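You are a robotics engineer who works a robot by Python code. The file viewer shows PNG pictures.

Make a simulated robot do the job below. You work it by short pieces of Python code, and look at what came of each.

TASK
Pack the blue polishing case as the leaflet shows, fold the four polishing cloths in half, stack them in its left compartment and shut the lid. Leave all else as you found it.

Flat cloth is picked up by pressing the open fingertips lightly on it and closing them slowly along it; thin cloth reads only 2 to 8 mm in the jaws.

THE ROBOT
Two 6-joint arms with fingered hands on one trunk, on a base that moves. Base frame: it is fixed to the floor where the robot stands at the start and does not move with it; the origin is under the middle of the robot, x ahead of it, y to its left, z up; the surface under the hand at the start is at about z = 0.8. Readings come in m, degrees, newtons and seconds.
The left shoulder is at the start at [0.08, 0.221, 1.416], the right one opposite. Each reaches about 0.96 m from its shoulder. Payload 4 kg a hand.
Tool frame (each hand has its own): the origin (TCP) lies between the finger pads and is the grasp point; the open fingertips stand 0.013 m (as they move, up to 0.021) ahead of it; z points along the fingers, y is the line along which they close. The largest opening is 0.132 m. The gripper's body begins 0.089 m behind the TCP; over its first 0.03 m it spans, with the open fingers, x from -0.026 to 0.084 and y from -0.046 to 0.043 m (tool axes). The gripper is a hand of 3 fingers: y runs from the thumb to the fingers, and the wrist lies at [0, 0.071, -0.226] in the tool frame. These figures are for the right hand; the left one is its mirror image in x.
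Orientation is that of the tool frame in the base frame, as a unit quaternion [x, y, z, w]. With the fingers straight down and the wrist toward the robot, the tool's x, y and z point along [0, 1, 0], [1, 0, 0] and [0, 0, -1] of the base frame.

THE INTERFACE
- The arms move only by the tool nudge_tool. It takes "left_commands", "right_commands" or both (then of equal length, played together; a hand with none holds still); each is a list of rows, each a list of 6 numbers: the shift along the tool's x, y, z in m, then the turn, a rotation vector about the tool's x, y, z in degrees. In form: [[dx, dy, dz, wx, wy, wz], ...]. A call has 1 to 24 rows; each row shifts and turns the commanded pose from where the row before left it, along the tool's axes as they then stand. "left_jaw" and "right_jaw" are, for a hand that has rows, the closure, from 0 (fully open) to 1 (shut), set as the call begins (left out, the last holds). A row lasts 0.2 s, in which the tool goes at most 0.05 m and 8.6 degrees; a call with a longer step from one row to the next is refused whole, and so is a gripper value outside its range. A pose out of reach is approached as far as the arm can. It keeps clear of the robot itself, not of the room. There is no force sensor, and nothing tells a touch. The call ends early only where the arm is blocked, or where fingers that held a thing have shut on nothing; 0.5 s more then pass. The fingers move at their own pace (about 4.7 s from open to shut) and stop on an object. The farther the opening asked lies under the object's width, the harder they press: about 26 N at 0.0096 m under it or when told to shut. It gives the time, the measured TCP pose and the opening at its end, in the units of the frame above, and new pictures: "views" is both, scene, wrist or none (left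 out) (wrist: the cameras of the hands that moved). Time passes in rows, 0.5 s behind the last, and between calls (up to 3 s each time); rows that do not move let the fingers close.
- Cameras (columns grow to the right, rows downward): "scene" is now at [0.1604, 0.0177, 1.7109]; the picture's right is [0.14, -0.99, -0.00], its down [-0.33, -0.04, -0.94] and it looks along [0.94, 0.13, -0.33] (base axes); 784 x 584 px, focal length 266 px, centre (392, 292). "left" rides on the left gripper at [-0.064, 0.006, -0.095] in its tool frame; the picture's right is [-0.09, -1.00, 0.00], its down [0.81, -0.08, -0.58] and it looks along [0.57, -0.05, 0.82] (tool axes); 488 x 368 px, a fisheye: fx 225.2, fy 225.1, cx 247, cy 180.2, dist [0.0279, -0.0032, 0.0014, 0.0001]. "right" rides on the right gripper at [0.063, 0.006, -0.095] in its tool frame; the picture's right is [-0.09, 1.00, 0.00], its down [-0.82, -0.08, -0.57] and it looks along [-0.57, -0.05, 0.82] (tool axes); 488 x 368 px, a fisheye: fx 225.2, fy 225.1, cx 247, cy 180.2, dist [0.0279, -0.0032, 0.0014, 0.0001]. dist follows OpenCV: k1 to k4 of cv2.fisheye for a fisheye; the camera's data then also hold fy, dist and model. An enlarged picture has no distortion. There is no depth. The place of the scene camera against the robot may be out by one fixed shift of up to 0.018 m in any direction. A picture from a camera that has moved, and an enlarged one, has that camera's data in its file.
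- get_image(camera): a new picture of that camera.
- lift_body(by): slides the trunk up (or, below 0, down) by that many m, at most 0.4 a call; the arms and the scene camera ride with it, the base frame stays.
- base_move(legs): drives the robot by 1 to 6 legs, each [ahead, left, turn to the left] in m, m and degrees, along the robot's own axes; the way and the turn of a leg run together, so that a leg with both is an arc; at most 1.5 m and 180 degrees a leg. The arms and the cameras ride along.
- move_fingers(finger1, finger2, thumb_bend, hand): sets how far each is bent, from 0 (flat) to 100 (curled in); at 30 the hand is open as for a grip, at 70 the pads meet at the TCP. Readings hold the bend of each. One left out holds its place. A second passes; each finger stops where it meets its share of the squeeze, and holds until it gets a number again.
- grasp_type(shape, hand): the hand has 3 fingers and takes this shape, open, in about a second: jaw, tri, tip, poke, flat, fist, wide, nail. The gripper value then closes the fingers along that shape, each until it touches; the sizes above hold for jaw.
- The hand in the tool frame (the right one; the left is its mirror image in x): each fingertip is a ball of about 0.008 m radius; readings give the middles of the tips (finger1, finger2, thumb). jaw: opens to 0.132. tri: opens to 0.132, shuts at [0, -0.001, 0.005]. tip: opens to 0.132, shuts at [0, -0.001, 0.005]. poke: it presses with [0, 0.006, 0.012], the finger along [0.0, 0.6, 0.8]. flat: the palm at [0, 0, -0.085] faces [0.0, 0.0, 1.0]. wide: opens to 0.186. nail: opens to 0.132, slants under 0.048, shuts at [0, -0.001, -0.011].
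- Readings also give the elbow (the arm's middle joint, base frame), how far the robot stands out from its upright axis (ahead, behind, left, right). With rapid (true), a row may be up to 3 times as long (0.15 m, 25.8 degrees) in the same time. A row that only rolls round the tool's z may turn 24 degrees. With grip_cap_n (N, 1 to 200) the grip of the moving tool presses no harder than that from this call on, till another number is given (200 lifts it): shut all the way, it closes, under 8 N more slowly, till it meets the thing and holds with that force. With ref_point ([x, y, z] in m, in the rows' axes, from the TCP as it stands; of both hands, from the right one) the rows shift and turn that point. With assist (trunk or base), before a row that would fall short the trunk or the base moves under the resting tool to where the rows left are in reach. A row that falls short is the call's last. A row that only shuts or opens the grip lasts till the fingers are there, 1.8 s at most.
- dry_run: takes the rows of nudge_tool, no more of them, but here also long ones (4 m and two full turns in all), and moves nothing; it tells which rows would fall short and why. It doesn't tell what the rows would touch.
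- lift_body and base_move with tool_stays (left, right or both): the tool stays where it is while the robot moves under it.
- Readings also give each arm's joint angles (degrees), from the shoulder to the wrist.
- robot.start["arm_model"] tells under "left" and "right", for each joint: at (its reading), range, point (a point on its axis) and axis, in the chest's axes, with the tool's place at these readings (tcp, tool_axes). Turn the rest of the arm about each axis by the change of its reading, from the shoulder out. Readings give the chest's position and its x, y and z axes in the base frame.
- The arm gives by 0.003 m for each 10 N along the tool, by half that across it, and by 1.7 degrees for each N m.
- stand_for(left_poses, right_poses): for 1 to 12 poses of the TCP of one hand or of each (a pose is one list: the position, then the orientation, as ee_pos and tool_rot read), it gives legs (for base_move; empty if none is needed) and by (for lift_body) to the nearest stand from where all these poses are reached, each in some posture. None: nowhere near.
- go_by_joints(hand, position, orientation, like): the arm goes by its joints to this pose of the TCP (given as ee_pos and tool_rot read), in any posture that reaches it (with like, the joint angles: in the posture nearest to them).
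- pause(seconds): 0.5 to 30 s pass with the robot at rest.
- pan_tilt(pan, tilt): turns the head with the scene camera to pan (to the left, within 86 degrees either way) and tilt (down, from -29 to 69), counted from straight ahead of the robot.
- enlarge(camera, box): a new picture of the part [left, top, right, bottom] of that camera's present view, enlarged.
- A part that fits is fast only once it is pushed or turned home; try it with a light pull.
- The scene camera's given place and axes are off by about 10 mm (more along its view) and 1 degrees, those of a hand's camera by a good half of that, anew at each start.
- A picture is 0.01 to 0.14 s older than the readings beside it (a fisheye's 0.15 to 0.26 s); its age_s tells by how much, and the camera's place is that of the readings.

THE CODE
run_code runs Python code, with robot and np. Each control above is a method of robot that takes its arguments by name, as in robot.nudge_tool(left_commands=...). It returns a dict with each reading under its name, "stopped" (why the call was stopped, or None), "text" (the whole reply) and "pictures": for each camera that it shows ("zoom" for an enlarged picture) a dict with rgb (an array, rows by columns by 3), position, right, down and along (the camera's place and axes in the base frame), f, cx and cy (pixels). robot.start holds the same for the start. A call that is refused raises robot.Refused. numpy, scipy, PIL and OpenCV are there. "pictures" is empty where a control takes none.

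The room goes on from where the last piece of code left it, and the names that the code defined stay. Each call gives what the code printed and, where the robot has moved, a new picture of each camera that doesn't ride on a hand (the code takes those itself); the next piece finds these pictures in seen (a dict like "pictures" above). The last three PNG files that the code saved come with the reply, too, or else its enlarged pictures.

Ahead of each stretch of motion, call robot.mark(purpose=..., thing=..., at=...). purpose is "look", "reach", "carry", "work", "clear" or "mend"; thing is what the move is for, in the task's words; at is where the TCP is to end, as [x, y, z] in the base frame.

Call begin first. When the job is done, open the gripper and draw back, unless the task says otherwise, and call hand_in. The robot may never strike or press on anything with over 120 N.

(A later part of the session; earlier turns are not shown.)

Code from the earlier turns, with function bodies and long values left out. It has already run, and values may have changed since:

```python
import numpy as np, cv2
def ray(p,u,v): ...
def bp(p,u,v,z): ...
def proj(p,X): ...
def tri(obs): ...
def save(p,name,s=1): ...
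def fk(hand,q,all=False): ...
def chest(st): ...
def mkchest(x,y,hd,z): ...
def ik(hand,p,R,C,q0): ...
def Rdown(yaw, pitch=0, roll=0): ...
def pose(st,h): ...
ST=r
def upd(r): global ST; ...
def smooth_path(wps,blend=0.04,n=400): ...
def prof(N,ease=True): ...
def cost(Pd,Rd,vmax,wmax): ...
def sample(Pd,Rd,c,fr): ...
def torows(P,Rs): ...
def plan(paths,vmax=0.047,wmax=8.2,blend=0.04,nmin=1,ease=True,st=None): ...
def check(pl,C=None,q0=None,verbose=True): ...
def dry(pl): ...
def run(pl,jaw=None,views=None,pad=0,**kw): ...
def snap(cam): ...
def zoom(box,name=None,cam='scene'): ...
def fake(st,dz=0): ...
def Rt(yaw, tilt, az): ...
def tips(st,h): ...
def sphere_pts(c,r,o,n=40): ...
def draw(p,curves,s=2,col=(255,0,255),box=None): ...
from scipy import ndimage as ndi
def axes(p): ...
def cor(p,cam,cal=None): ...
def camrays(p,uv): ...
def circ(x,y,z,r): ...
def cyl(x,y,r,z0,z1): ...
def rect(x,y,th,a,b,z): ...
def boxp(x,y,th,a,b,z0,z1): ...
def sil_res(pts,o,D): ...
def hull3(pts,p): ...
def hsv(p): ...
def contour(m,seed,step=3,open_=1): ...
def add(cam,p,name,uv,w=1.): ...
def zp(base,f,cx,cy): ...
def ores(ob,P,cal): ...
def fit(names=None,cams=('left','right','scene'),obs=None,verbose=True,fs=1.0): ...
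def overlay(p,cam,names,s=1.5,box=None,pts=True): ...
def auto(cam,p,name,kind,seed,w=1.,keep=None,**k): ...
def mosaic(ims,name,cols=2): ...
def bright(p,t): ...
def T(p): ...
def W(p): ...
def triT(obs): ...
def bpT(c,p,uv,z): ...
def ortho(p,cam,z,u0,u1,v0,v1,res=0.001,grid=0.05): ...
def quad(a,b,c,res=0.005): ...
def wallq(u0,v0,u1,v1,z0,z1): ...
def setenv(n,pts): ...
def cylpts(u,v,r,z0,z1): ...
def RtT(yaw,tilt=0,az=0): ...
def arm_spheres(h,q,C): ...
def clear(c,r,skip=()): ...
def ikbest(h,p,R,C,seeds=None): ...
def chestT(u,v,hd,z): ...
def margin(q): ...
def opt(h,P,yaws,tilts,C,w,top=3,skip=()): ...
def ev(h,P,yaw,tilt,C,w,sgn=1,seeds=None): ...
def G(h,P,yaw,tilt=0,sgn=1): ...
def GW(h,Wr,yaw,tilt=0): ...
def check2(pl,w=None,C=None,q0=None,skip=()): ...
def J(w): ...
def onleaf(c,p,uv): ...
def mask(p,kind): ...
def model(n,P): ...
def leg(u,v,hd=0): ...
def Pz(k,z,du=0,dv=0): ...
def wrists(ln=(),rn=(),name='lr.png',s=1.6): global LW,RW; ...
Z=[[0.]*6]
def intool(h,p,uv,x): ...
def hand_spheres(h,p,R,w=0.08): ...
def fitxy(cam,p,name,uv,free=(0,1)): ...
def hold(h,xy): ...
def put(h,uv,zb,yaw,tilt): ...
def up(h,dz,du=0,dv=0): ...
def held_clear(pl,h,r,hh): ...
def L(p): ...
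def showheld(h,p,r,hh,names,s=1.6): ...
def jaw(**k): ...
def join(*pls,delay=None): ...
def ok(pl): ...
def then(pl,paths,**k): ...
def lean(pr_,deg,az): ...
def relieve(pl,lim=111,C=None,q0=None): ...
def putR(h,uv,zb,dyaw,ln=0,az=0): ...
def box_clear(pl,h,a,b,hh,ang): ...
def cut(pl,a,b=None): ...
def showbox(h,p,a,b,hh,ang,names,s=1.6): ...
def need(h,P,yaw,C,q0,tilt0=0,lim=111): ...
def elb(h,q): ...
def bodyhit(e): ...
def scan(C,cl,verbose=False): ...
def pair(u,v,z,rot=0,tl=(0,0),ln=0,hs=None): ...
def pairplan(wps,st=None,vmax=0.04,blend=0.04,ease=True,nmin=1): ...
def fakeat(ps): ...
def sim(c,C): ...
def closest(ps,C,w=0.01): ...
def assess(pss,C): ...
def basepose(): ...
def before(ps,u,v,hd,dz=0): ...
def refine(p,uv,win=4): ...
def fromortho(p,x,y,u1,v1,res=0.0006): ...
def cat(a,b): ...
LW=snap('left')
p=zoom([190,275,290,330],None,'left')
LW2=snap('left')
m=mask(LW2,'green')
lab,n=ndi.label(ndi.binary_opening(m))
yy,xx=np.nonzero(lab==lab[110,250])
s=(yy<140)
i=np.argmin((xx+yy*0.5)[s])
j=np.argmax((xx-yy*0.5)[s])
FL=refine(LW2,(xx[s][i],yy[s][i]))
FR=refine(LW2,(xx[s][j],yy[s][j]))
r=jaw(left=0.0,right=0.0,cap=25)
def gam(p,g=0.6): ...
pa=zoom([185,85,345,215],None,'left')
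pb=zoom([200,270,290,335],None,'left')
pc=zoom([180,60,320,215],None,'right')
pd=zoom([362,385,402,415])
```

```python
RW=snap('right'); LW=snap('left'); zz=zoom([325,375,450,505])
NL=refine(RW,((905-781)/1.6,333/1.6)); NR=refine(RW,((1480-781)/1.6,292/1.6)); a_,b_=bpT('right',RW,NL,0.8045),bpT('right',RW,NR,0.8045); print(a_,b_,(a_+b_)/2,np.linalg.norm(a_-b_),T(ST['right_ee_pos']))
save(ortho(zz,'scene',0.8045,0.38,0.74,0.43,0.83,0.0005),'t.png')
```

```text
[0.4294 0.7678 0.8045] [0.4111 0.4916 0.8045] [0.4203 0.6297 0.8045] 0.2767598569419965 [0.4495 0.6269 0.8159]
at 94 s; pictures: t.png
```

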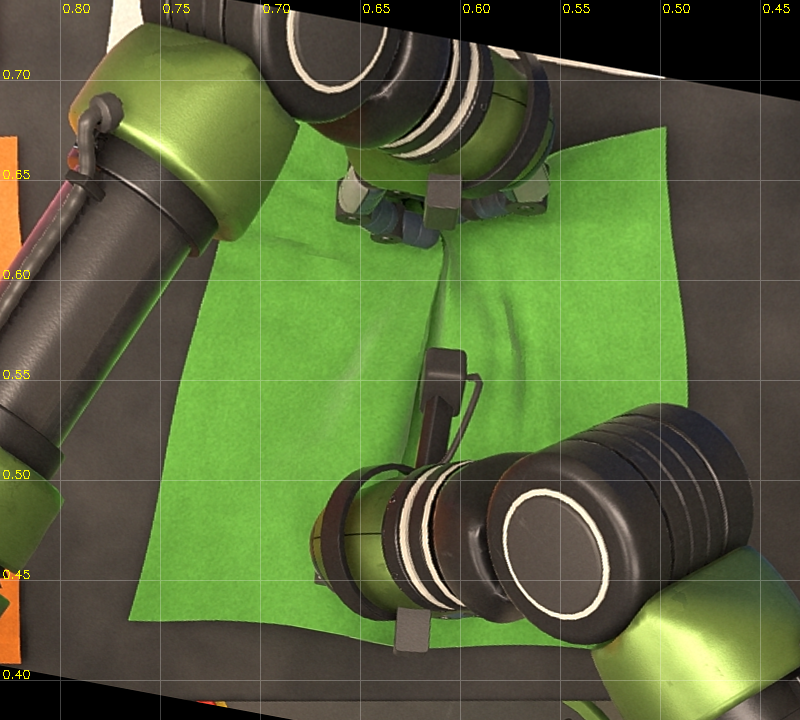

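```python
robot.mark(purpose="mend", thing="green polishing cloth", at=L(W((0.452,0.628,0.815))))
pr=plan({'right':[G('right',(0.452,0.628,0.825),-94,0)]},vmax=0.005)
r=run(pr,jaw={'right':J(0.06)},pad=8); print(r['right_fingertips'])
pr=plan({'right':[G('right',(0.452,0.628,0.8120),-94,0)]},vmax=0.005)
r=run(pr,pad=1); print(r['right_fingertips'],r['left_gripper_width'],r['left_fingertips'])
wrists()
```

```text
right [0.3201 0.7051 0.823 ] err mm [-0.1  0.7 -2. ] deg 0.2 w 0.06 q [-42.3, -25.0, 0.0, 112.0, 35.1, -65.5, 117.0]
[[0.0123, 0.0372, 0.0052], [-0.0119, 0.0381, 0.0062], [-0.0005, -0.0388, 0.0041]]
right [0.3206 0.7055 0.8149] err mm [0.4 1.1 2.9] deg 0.4 w 0.0602 q [-42.5, -24.6, 0.0, 110.4, 35.0, -64.2, 116.9]
[[0.0123, 0.0372, 0.0052], [-0.0121, 0.0376, 0.0051], [-0.0005, -0.0388, 0.0041]] 0.005 [[-0.0123, 0.0007, 0.0038], [0.0122, 0.0035, 0.0018], [0.0001, -0.0038, -0.0007]]
at 98 s; pictures: scene, lr.png
```

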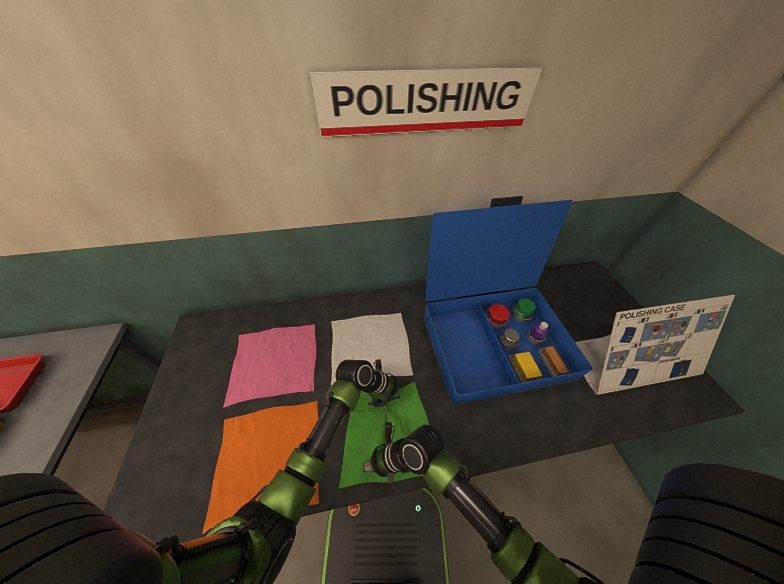

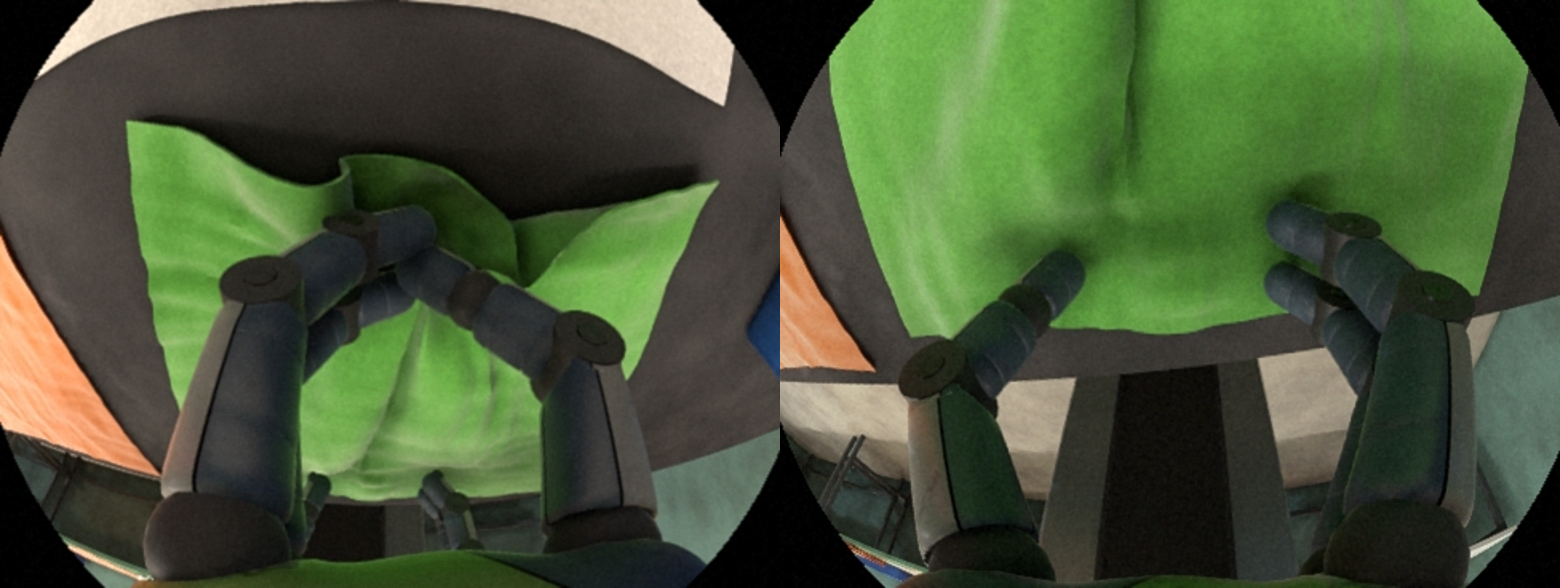

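```python
t0=ST['clock']
r=jaw(right=0.028,cap=7); print(r['clock']-t0, r['right_bend'])
wrists()
```

```text
right w 0.0353 [0.3206, 0.7037, 0.8146] [[0.0119, 0.0206, 0.0039], [-0.0123, 0.0329, 0.005], [-0.0009, -0.0185, 0.0016]] None
1.1999999999999886 [63.0, 55.0, 62.0]
at 100 s; pictures: scene, lr.png
```

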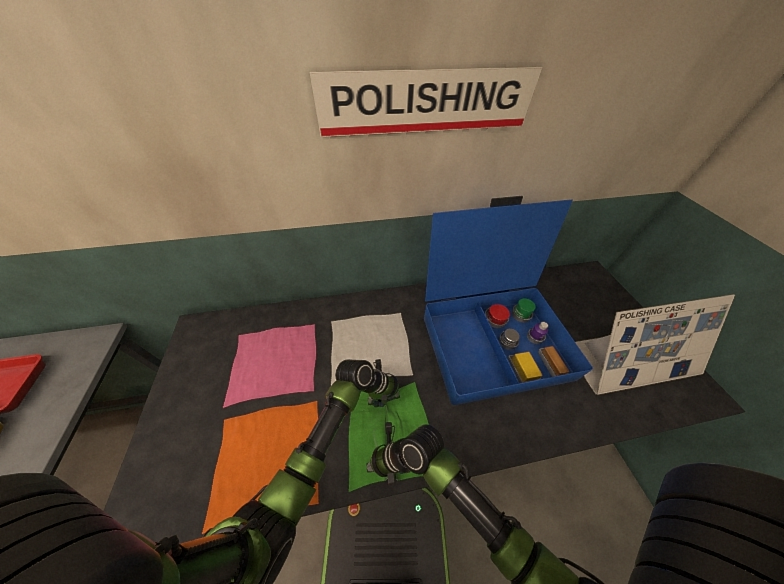

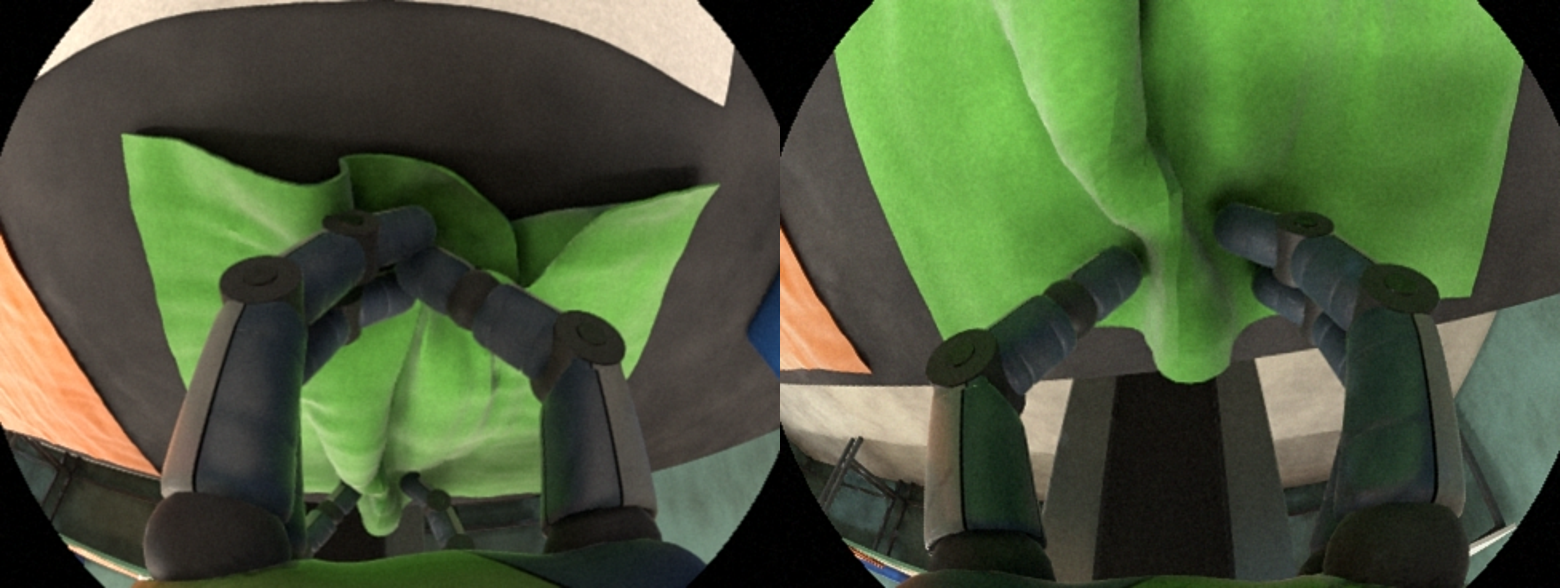

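```python
r=upd(robot.nudge_tool(right_commands=[[0,0,-0.001,0,0,0]]+Z*7,right_jaw=1.0,grip_cap_n=7.5))
print(r['stopped'],r['right_gripper_width'],r['right_ee_pos'],r['right_fingertips'],r['right_bend'])
wrists()
```

```text
None 0.0101 [0.3199, 0.7052, 0.8139] [[0.013, 0.008, 0.0043], [-0.0123, 0.0132, 0.0038], [0.0005, -0.0063, 0.001]] [70.0, 68.0, 69.0]
at 102 s; pictures: scene, lr.png
```

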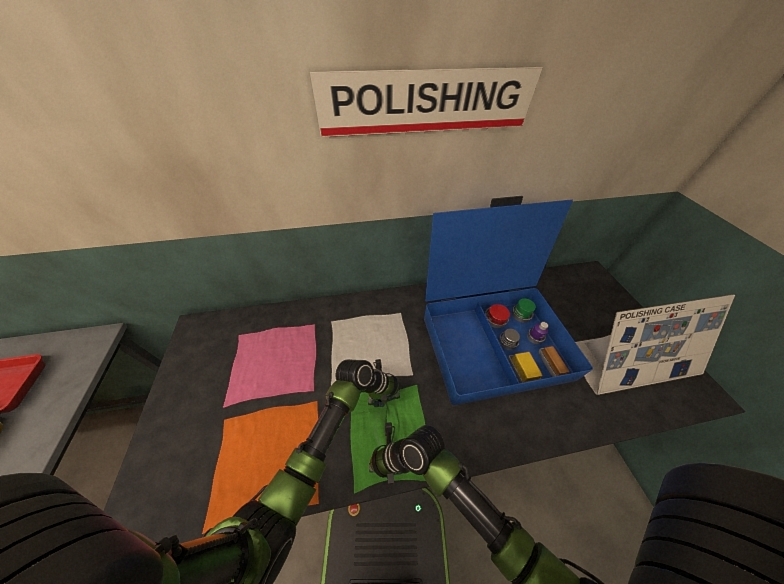

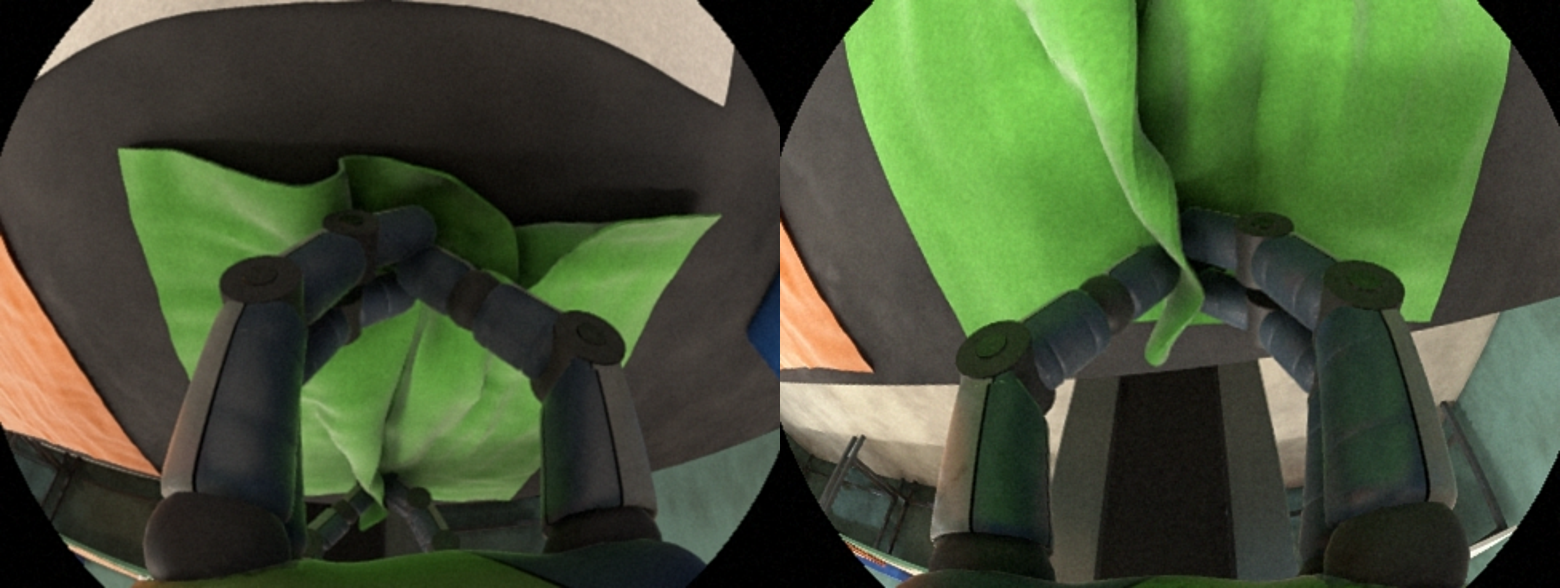

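```python
robot.mark(purpose="work", thing="green polishing cloth (fold)", at=L(up('left',0.10)[0]))
pl=pairplan([{h:up(h,0.10) for h in('left','right')}],vmax=0.018)
r=run(pl); wrists(); zoom([320,360,460,505],'t.png');
```

```text
left [0.4995 0.7258 0.9121] err mm [-0.4  0.  -1.8] deg 0.2 w 0.0026 q [-23.2, -4.2, 0.0, 109.7, 34.0, -84.1, 122.8]
right [0.3207 0.7056 0.9131] err mm [ 0.8  0.4 -0.8] deg 0.0 w 0.0046 q [-42.4, -25.4, 0.0, 127.4, 32.1, -77.7, 126.2]
at 105 s; pictures: scene, lr.png, t.png
```

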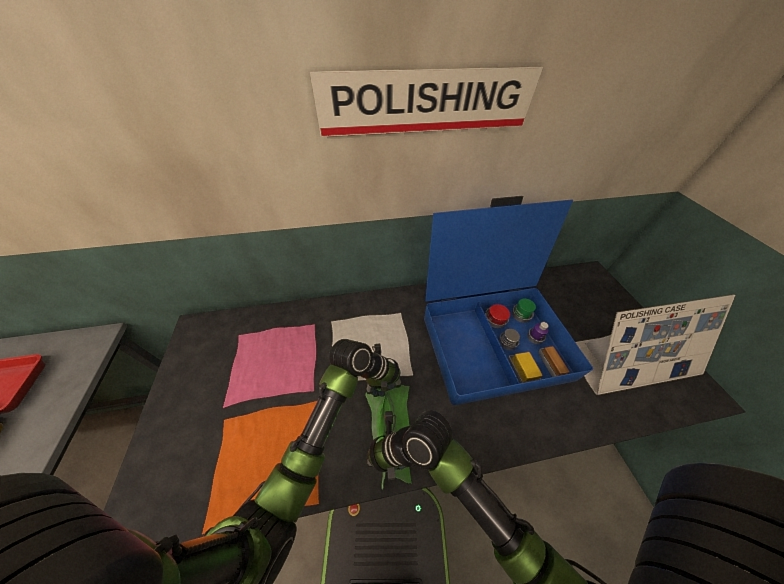

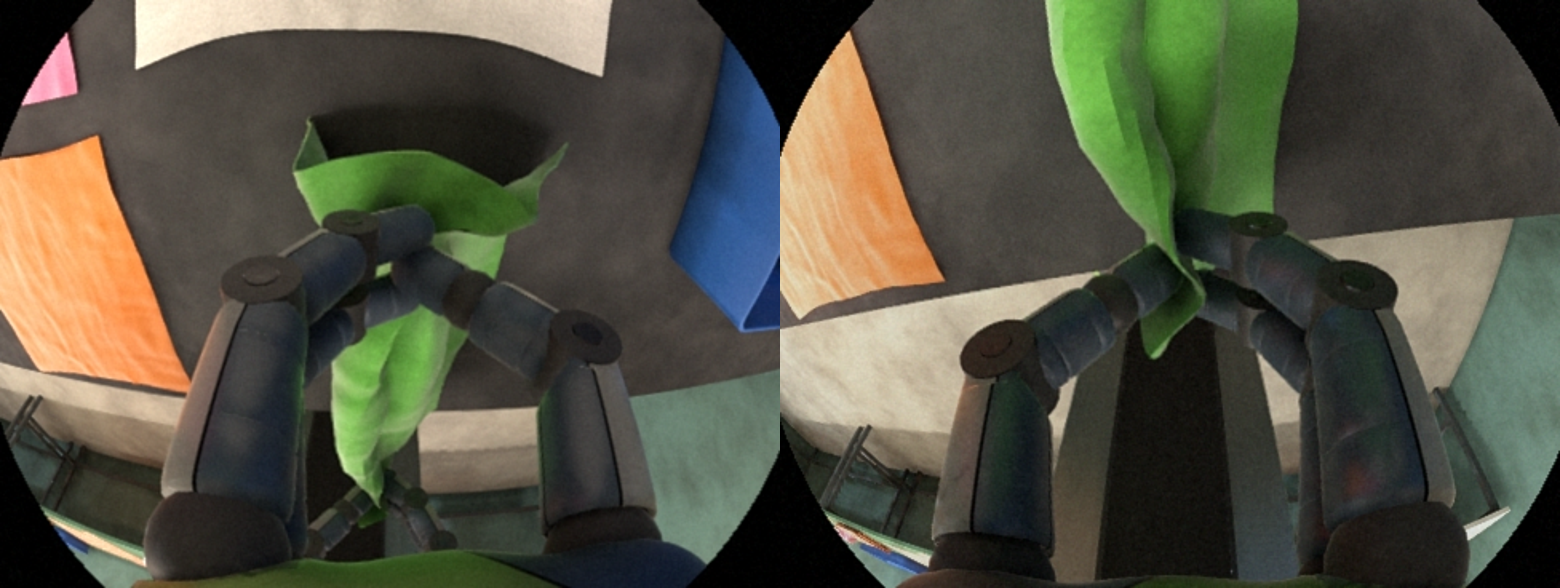

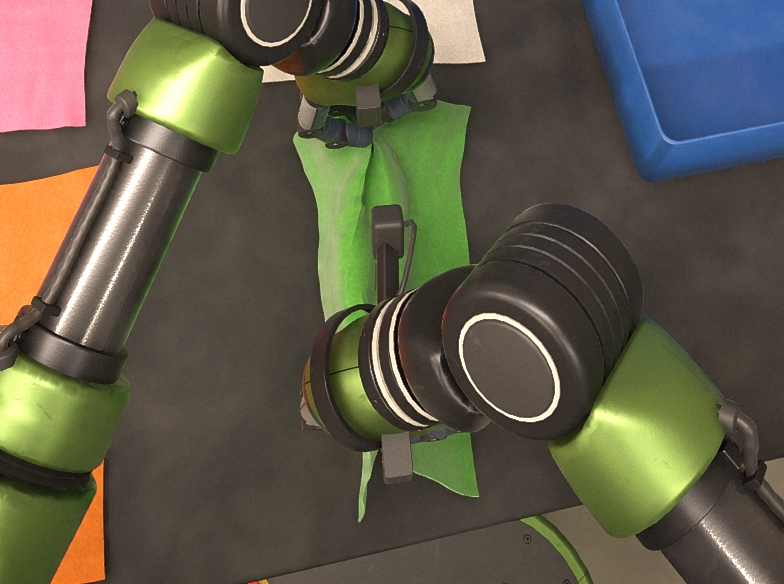

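```python
HS=np.linalg.norm(pose(ST,'left')[0]-pose(ST,'right')[0])/2; print(HS)
LAYU=0.748
B=(0.28,0.42,-10)
ps=before(pair(LAYU,0.365,1.05,tl=(0,8)),*B)
pl=pairplan([{h:up(h,0.05,0.005) for h in ps},ps],vmax=0.035,blend=0.03)
pl=relieve(pl); o=check2(pl,{'left':0.01,'right':0.01})
if ok(pl):
    robot.mark(purpose="carry", thing="green polishing cloth", at=L(pair(LAYU,0.25,0.835)['left'][0]))
    r=run(pl)
    if not r['stopped']:
        r=upd(robot.base_move(legs=[leg(*B)])); print(r['stopped'],T(ST['robot x, y, heading'][:2]+[0]),ST['robot x, y, heading'],T(ST['left_ee_pos']),T(ST['right_ee_pos']),r['left_gripper_width'],r['right_gripper_width'])
    wrists(); zoom([320,300,470,440],'t.png')
```

```text
0.08997010614643067
left lean [0. 0. 0. 0. 0. 0. 0. 0. 0.] max turn/row 1.6
right lean [0. 0. 0. 0. 0. 0. 0. 0. 0.] max turn/row 0.7
left rows 8 maxerr 0.00 at 8 qmin [-23.  -4.   0. 107.  33. -97. 122.] qmax [-15.  17.   0. 114.  34. -84. 126.] qend [-15.  17.   0. 107.  33. -97. 124.] maxstep 4.0 elbow end [0.31 0.89 1.11] elbow zmin 1.08
right rows 8 maxerr 0.00 at 2 qmin [ -42.  -25.    0.  125.   32. -110.  126.] qmax [-27.   4.   0. 133.  41. -78. 129.] qend [ -27.    4.    0.  125.   41. -110.  128.] maxstep 6.0 elbow end [0.23 0.52 1.09] elbow zmin 1.08
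    left hand clear (0.1696, 'case', 0) arm clear (0.2626, 'case', 0)
    right hand clear (0.2167, 'case', 0) arm clear (0.2456, 'case', 8)
    between arms 0.040 at 8
left [0.6461 0.7575 1.05  ] err mm [ 0.6  0.2 -0. ] deg 0.4 w 0.0024 q [-14.9, 16.8, 0.0, 107.8, 32.6, -97.5, 124.1]
right [0.4681 0.724  1.0504] err mm [-0.6  0.4  0.4] deg 0.4 w 0.0046 q [-28.0, 3.6, 0.0, 126.0, 40.0, -109.6, 128.5]
None [0.2831 0.4227 0.    ] [0.1948, 0.47, 1.4] [0.8385 0.3728 1.0496] [0.6578 0.3729 1.05  ] 0.0024 0.0046
at 110 s; pictures: scene, lr.png, t.png
```

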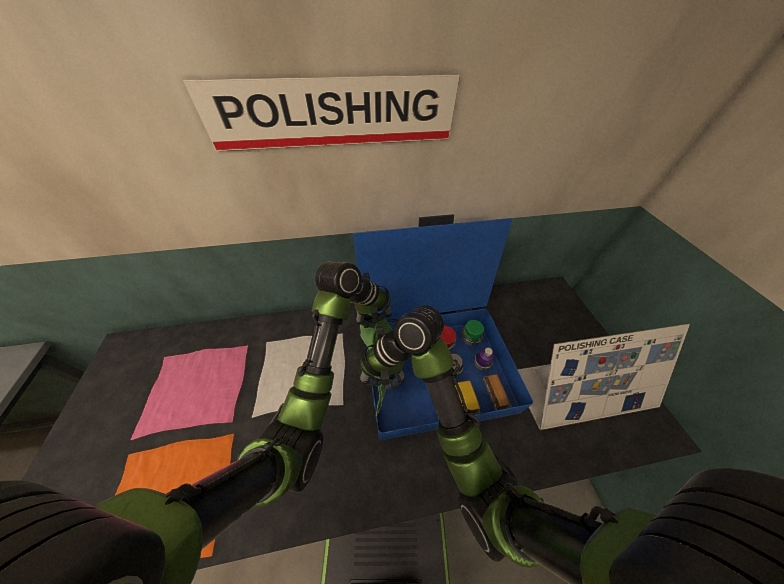

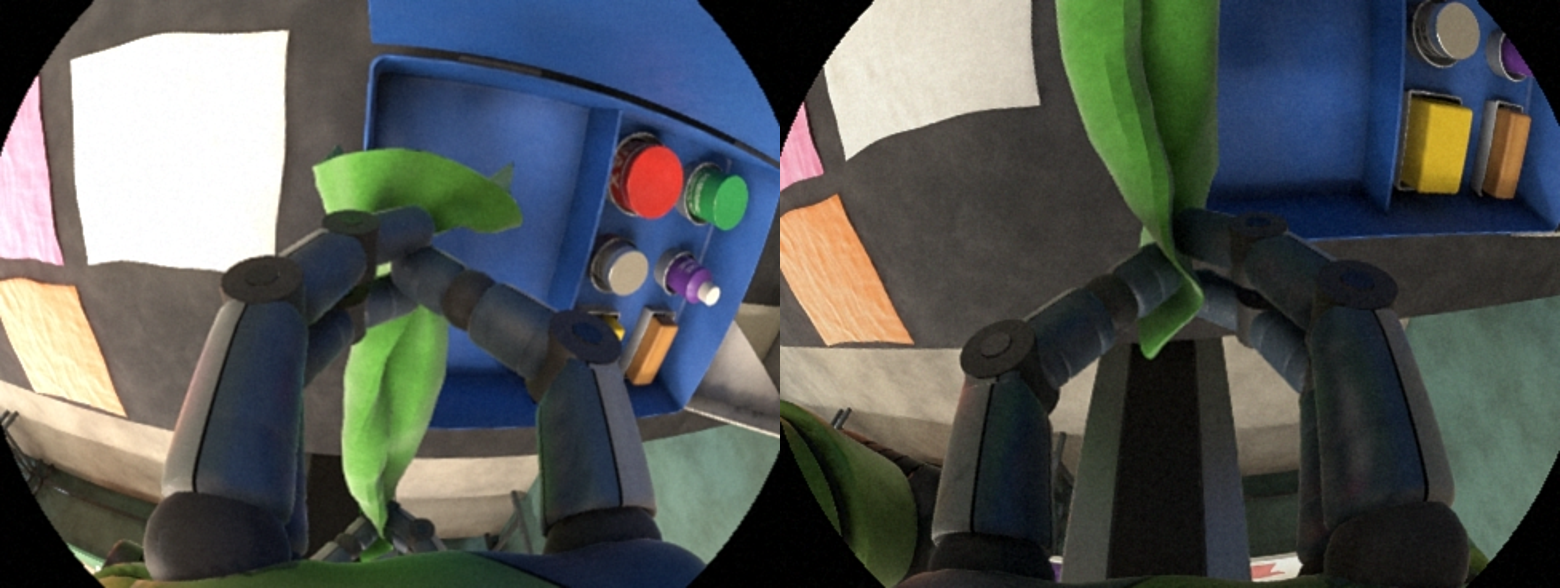

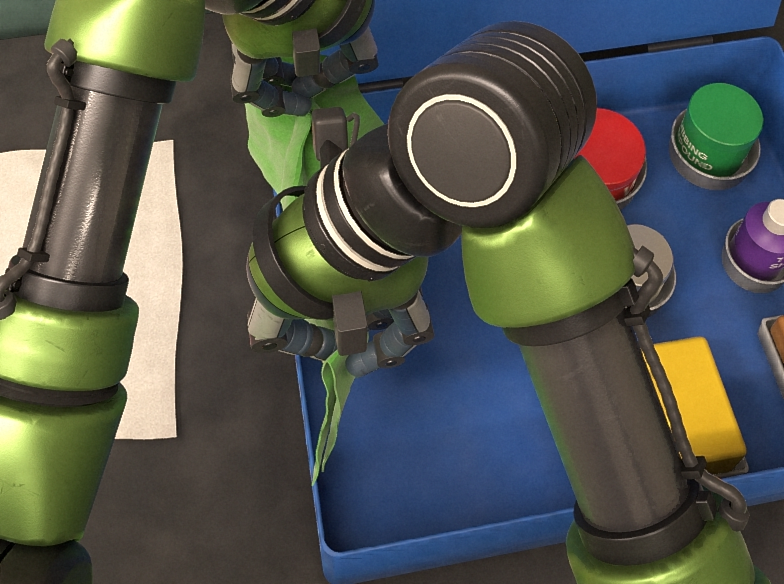

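```python
print(T(ST['left_ee_pos']),T(ST['right_ee_pos']),ST['left_gripper_width'],ST['right_gripper_width'],HS)
LW=snap('left');RW=snap('right')
pa=zoom([175,65,345,165],None,'left'); pb=zoom([195,185,305,368],None,'left'); pc=zoom([350,305,420,425])
mosaic([cv2.resize(gam(pa,0.8),None,fx=1.2,fy=1.2),cv2.resize(gam(pb,0.8),None,fx=1.2,fy=1.2)],'t.png'); save(gam(pc,0.8),'t2.png',1.3)
for nm,uv in(('far left',(340/1.6,146/1.6)),('far right',(512/1.6,163/1.6))):
    print(nm,[bpT('left',LW,uv,z).round(3) for z in(0.90,0.92,0.94)])
```

```text
[0.8385 0.3728 1.0496] [0.6578 0.3729 1.05  ] 0.0024 0.0046 0.08997010614643067
far left [array([0.859, 0.415, 0.9  ]), array([0.861, 0.413, 0.92 ]), array([0.863, 0.411, 0.94 ])]
far right [array([0.859, 0.291, 0.9  ]), array([0.861, 0.299, 0.92 ]), array([0.863, 0.306, 0.94 ])]
at 110 s; pictures: t.png, t2.png
```

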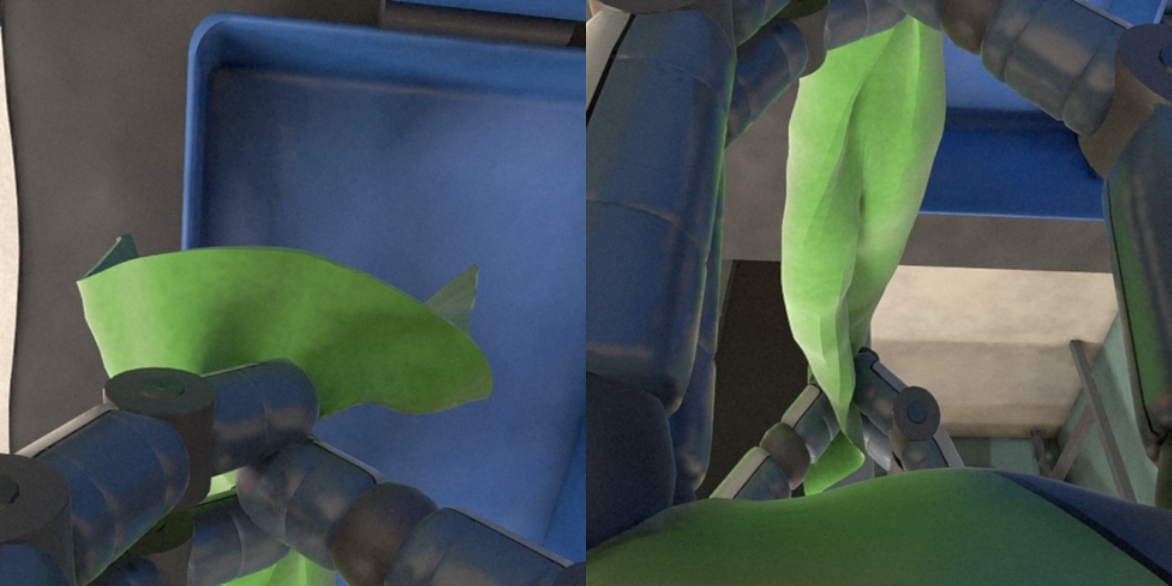

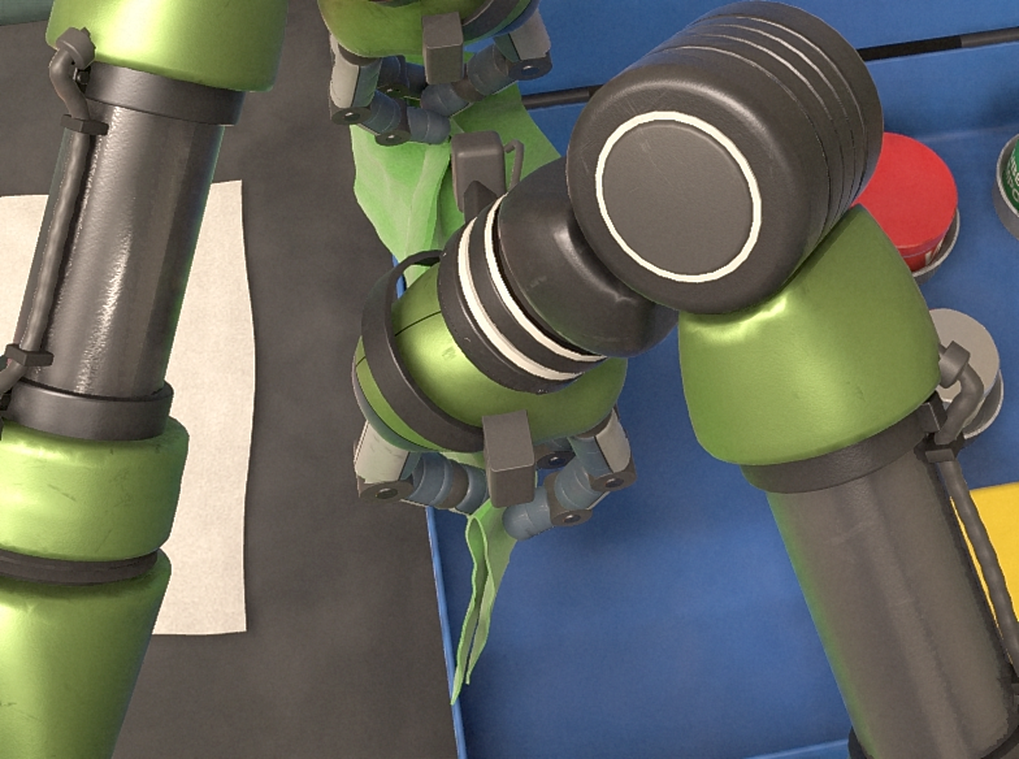

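```python
def pr2(v,z,ln=0,tl=(0,8),out=0):
    ps=pair(LAYU,v,z,tl=tl,ln=ln)
    if out: ps['left']=lean(ps['left'],out,-90)
    return ps
wps=[pr2(0.47,1.045,out=10),pr2(0.495,0.985,out=8),pr2(0.44,0.95,out=3),pr2(0.36,0.925,2),pr2(0.30,0.875,6),pr2(0.252,0.836,8)]
pl=pairplan(wps,vmax=0.026,blend=0.025); pl=relieve(pl); o=check2(pl,{'left':0.005,'right':0.005}); print(ok(pl))
print(np.array([T(p) for p in pl['right'][0]])[:,1:].round(3).tolist())
```

```text
left lean [0. 0. 0. 0. 0. 0. 0. 0. 0. 0. 0. 0. 0. 0. 0. 0. 0. 0. 0. 0.] max turn/row 2.6
right lean [0. 0. 0. 0. 0. 0. 0. 0. 0. 0. 0. 0. 0. 0. 0. 0. 0. 0. 0. 0.] max turn/row 1.2
left rows 19 maxerr 0.00 at 6 qmin [-30.   7.   0.  59.  23. -99. 106.] qmax [  4.  26.   0. 112.  49. -60. 124.] qend [-30.  26.   0.  59.  23. -60. 119.] maxstep 6.0 elbow end [0.44 0.6  1.14] elbow zmin 1.09
right rows 19 maxerr 0.00 at 4 qmin [ -43.   -7.    0.   97.   33. -110.   86.] qmax [ -2.   9.   0. 125.  48. -90. 135.] qend [ -2.  -6.   0.  97.  48. -96.  86.] maxstep 5.0 elbow end [0.27 0.25 1.08] elbow zmin 1.08
    left hand clear (0.0162, 'case', 19) arm clear (0.0974, 'lid', 19)
    right hand clear (0.0164, 'case', 19) arm clear (0.0904, 'case', 19)
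    between arms 0.029 at 7
True
[[0.373, 1.05], [0.386, 1.049], [0.411, 1.048], [0.436, 1.047], [0.46, 1.043], [0.477, 1.026], [0.487, 1.004], [0.483, 0.98], [0.464, 0.965], [0.443, 0.953], [0.42, 0.944], [0.396, 0.936], [0.373, 0.929], [0.351, 0.917], [0.332, 0.902], [0.313, 0.886], [0.294, 0.87], [0.275, 0.855], [0.26, 0.842], [0.252, 0.836]]
at 110 s; pictures: scene
```

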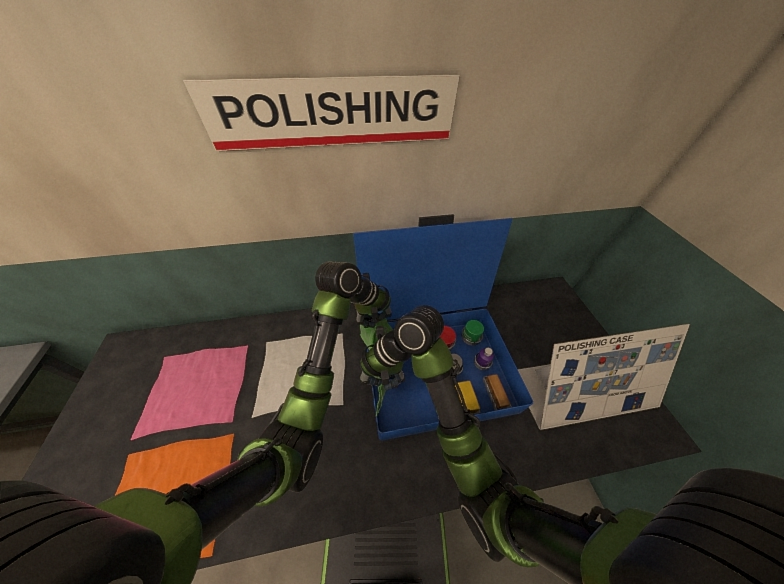

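```python
robot.mark(purpose="work", thing="green polishing cloth (fold, lay in left compartment)", at=L(pl['left'][0][-1]))
PL=pl
r=run(cut(PL,0,15)); wrists(); zoom([340,300,470,440],'t.png');
```

```text
left [0.7557 0.4907 0.9025] err mm [-1.   0.9  0.8] deg 0.3 w 0.0024 q [-21.0, 14.5, 0.0, 86.0, 27.6, -75.9, 116.9]
right [0.5791 0.4558 0.9018] err mm [-1.1  1.3  0.1] deg 0.2 w 0.0046 q [-18.7, -6.4, 0.0, 109.4, 43.3, -93.3, 105.0]
at 114 s; pictures: scene, lr.png, t.png
```

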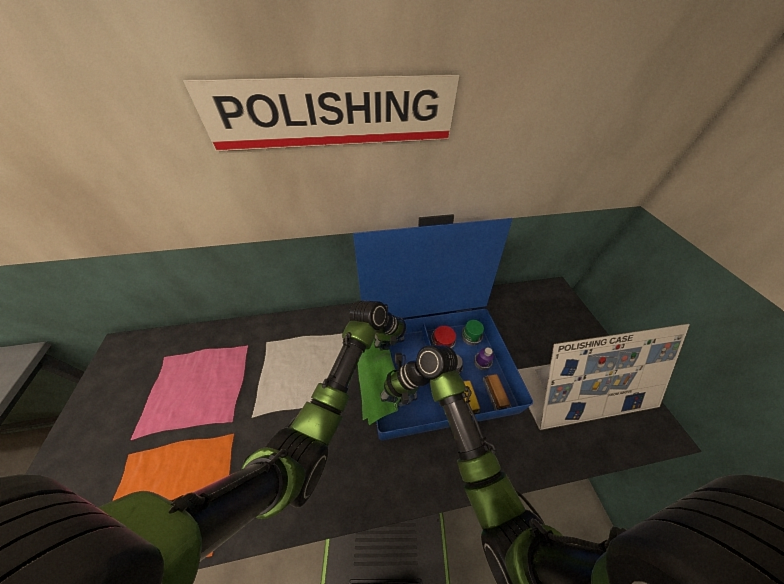

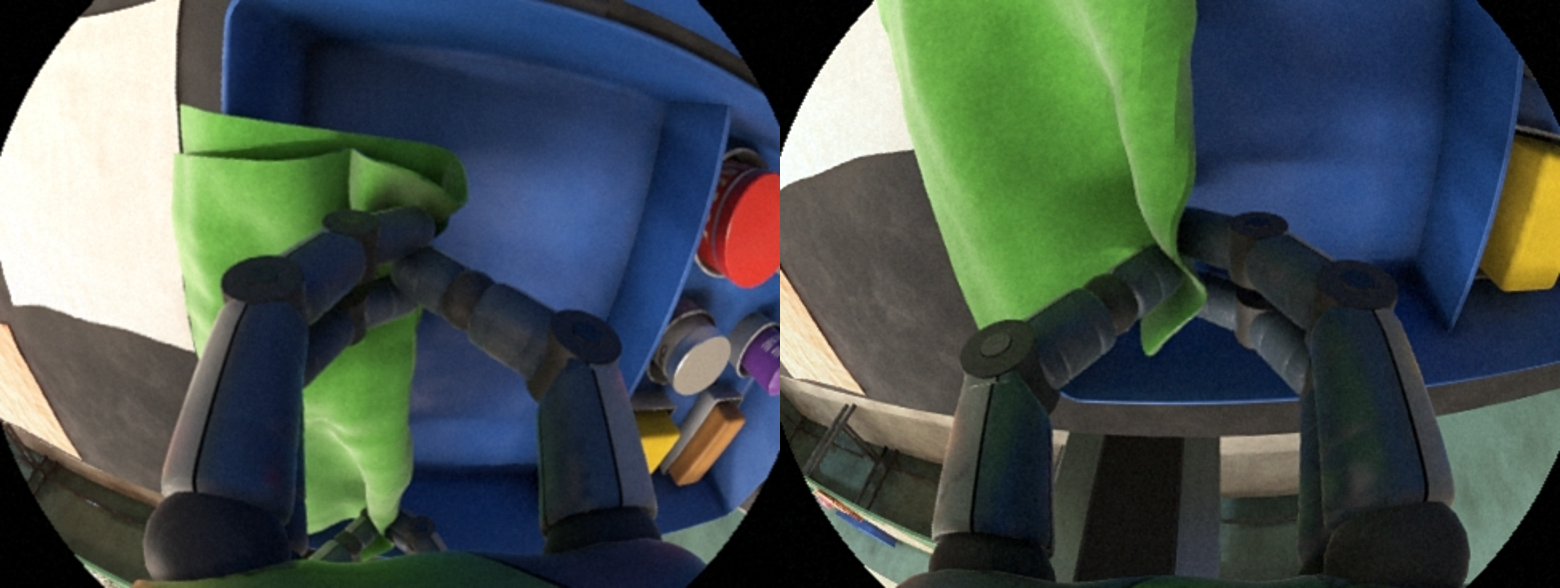

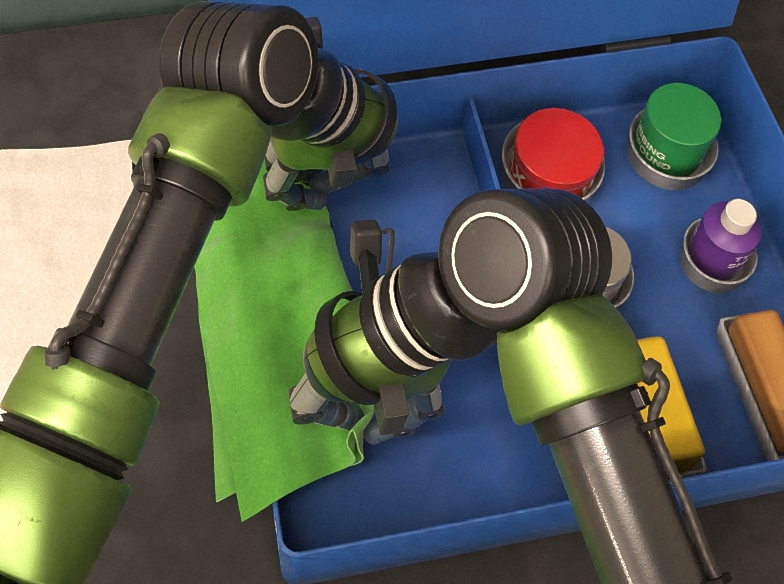

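```python
pl=pairplan([pr2(0.295,0.872,6),pr2(0.262,0.848,8),pr2(0.248,0.836,8)],vmax=0.018,blend=0.015); o=check2(pl,{'left':0.005,'right':0.005})
if ok(pl):
    r=run(pl); wrists(); zoom([355,310,465,440],'t.png')
```

```text
left rows 8 maxerr 0.00 at 8 qmin [-30.  15.   0.  57.  23. -76. 116.] qmax [-21.  26.   0.  85.  28. -59. 119.] qend [-30.  26.   0.  57.  23. -59. 119.] maxstep 5.0 elbow end [0.44 0.6  1.14] elbow zmin 1.11
right rows 8 maxerr 0.00 at 5 qmin [-18.  -7.   0.  96.  43. -97.  85.] qmax [ -2.  -6.   0. 108.  48. -93. 105.] qend [ -2.  -6.   0.  96.  48. -97.  85.] maxstep 3.0 elbow end [0.27 0.25 1.08] elbow zmin 1.08
    left hand clear (0.0129, 'case', 8) arm clear (0.0974, 'lid', 8)
    right hand clear (0.0131, 'case', 8) arm clear (0.0904, 'case', 8)
    between arms 0.045 at 0
left [0.7728 0.4064 0.8362] err mm [-0.3 -1.   0.2] deg 0.3 w 0.0024 q [-30.3, 25.5, 0.0, 59.1, 23.3, -59.7, 119.3]
right [0.5968 0.3718 0.8361] err mm [ 0.1 -0.3  0.1] deg 0.3 w 0.0046 q [-1.6, -6.5, 0.0, 97.5, 47.5, -96.5, 85.2]
at 116 s; pictures: scene, lr.png, t.png
```

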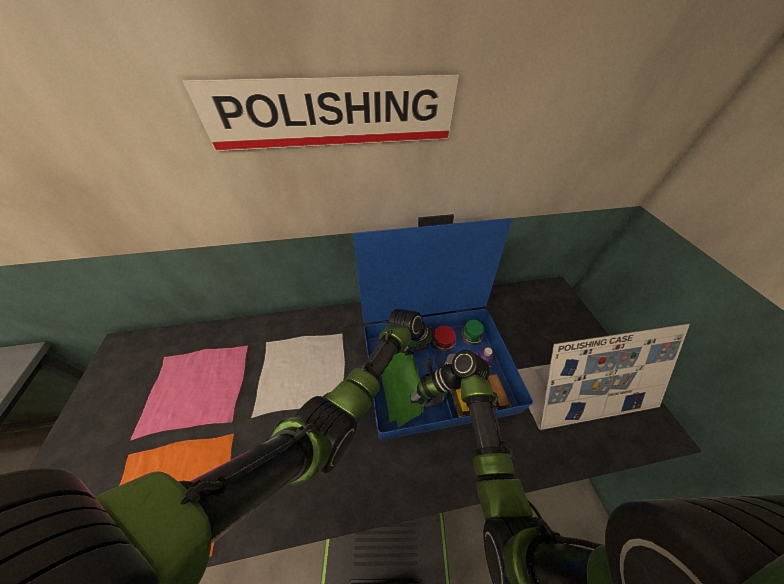

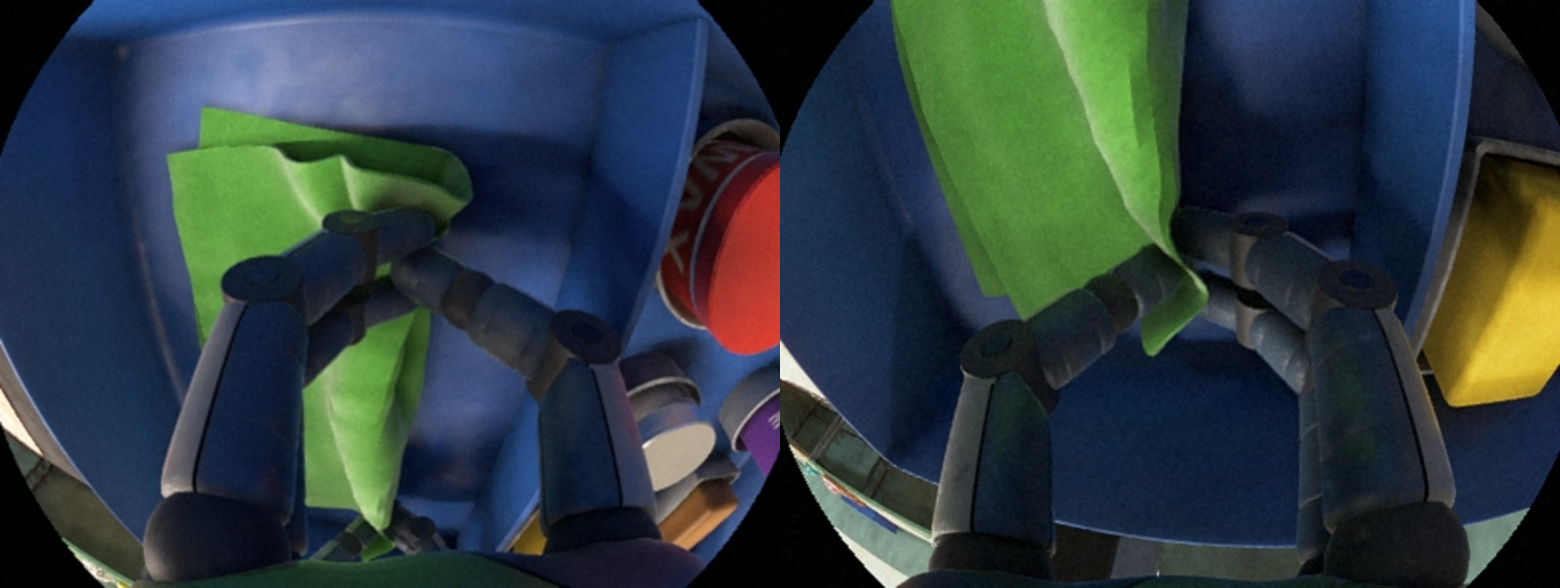

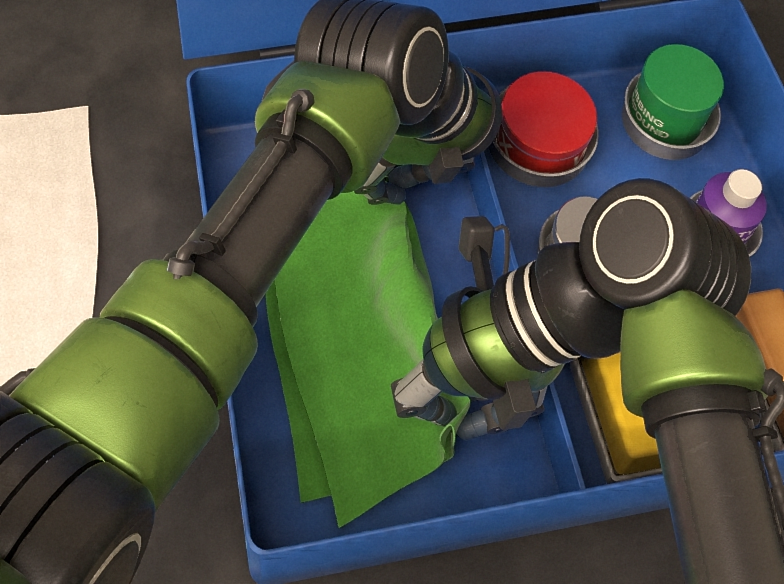

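```python
print([clear(*hand_spheres(h,*pose(ST,h),0.038)[:2]) for h in('left','right')])
robot.mark(purpose="clear", thing="green polishing cloth", at=ST['left_ee_pos'])
r=jaw(left=0.038,right=0.038); wrists(); zoom([355,310,465,440],'t.png');
```

```text
[(0.0084, 'case'), (0.009, 'case')]
left w 0.0372 [0.7727, 0.4066, 0.8361] [[-0.0126, 0.0277, 0.0048], [0.0119, 0.0278, 0.0054], [-0.0002, -0.0279, 0.0033]] None
right w 0.0384 [0.5966, 0.3716, 0.8359] [[0.012, 0.0272, 0.005], [-0.0124, 0.0262, 0.005], [-0.0002, -0.0277, 0.0041]] None
at 117 s; pictures: scene, lr.png, t.png
```

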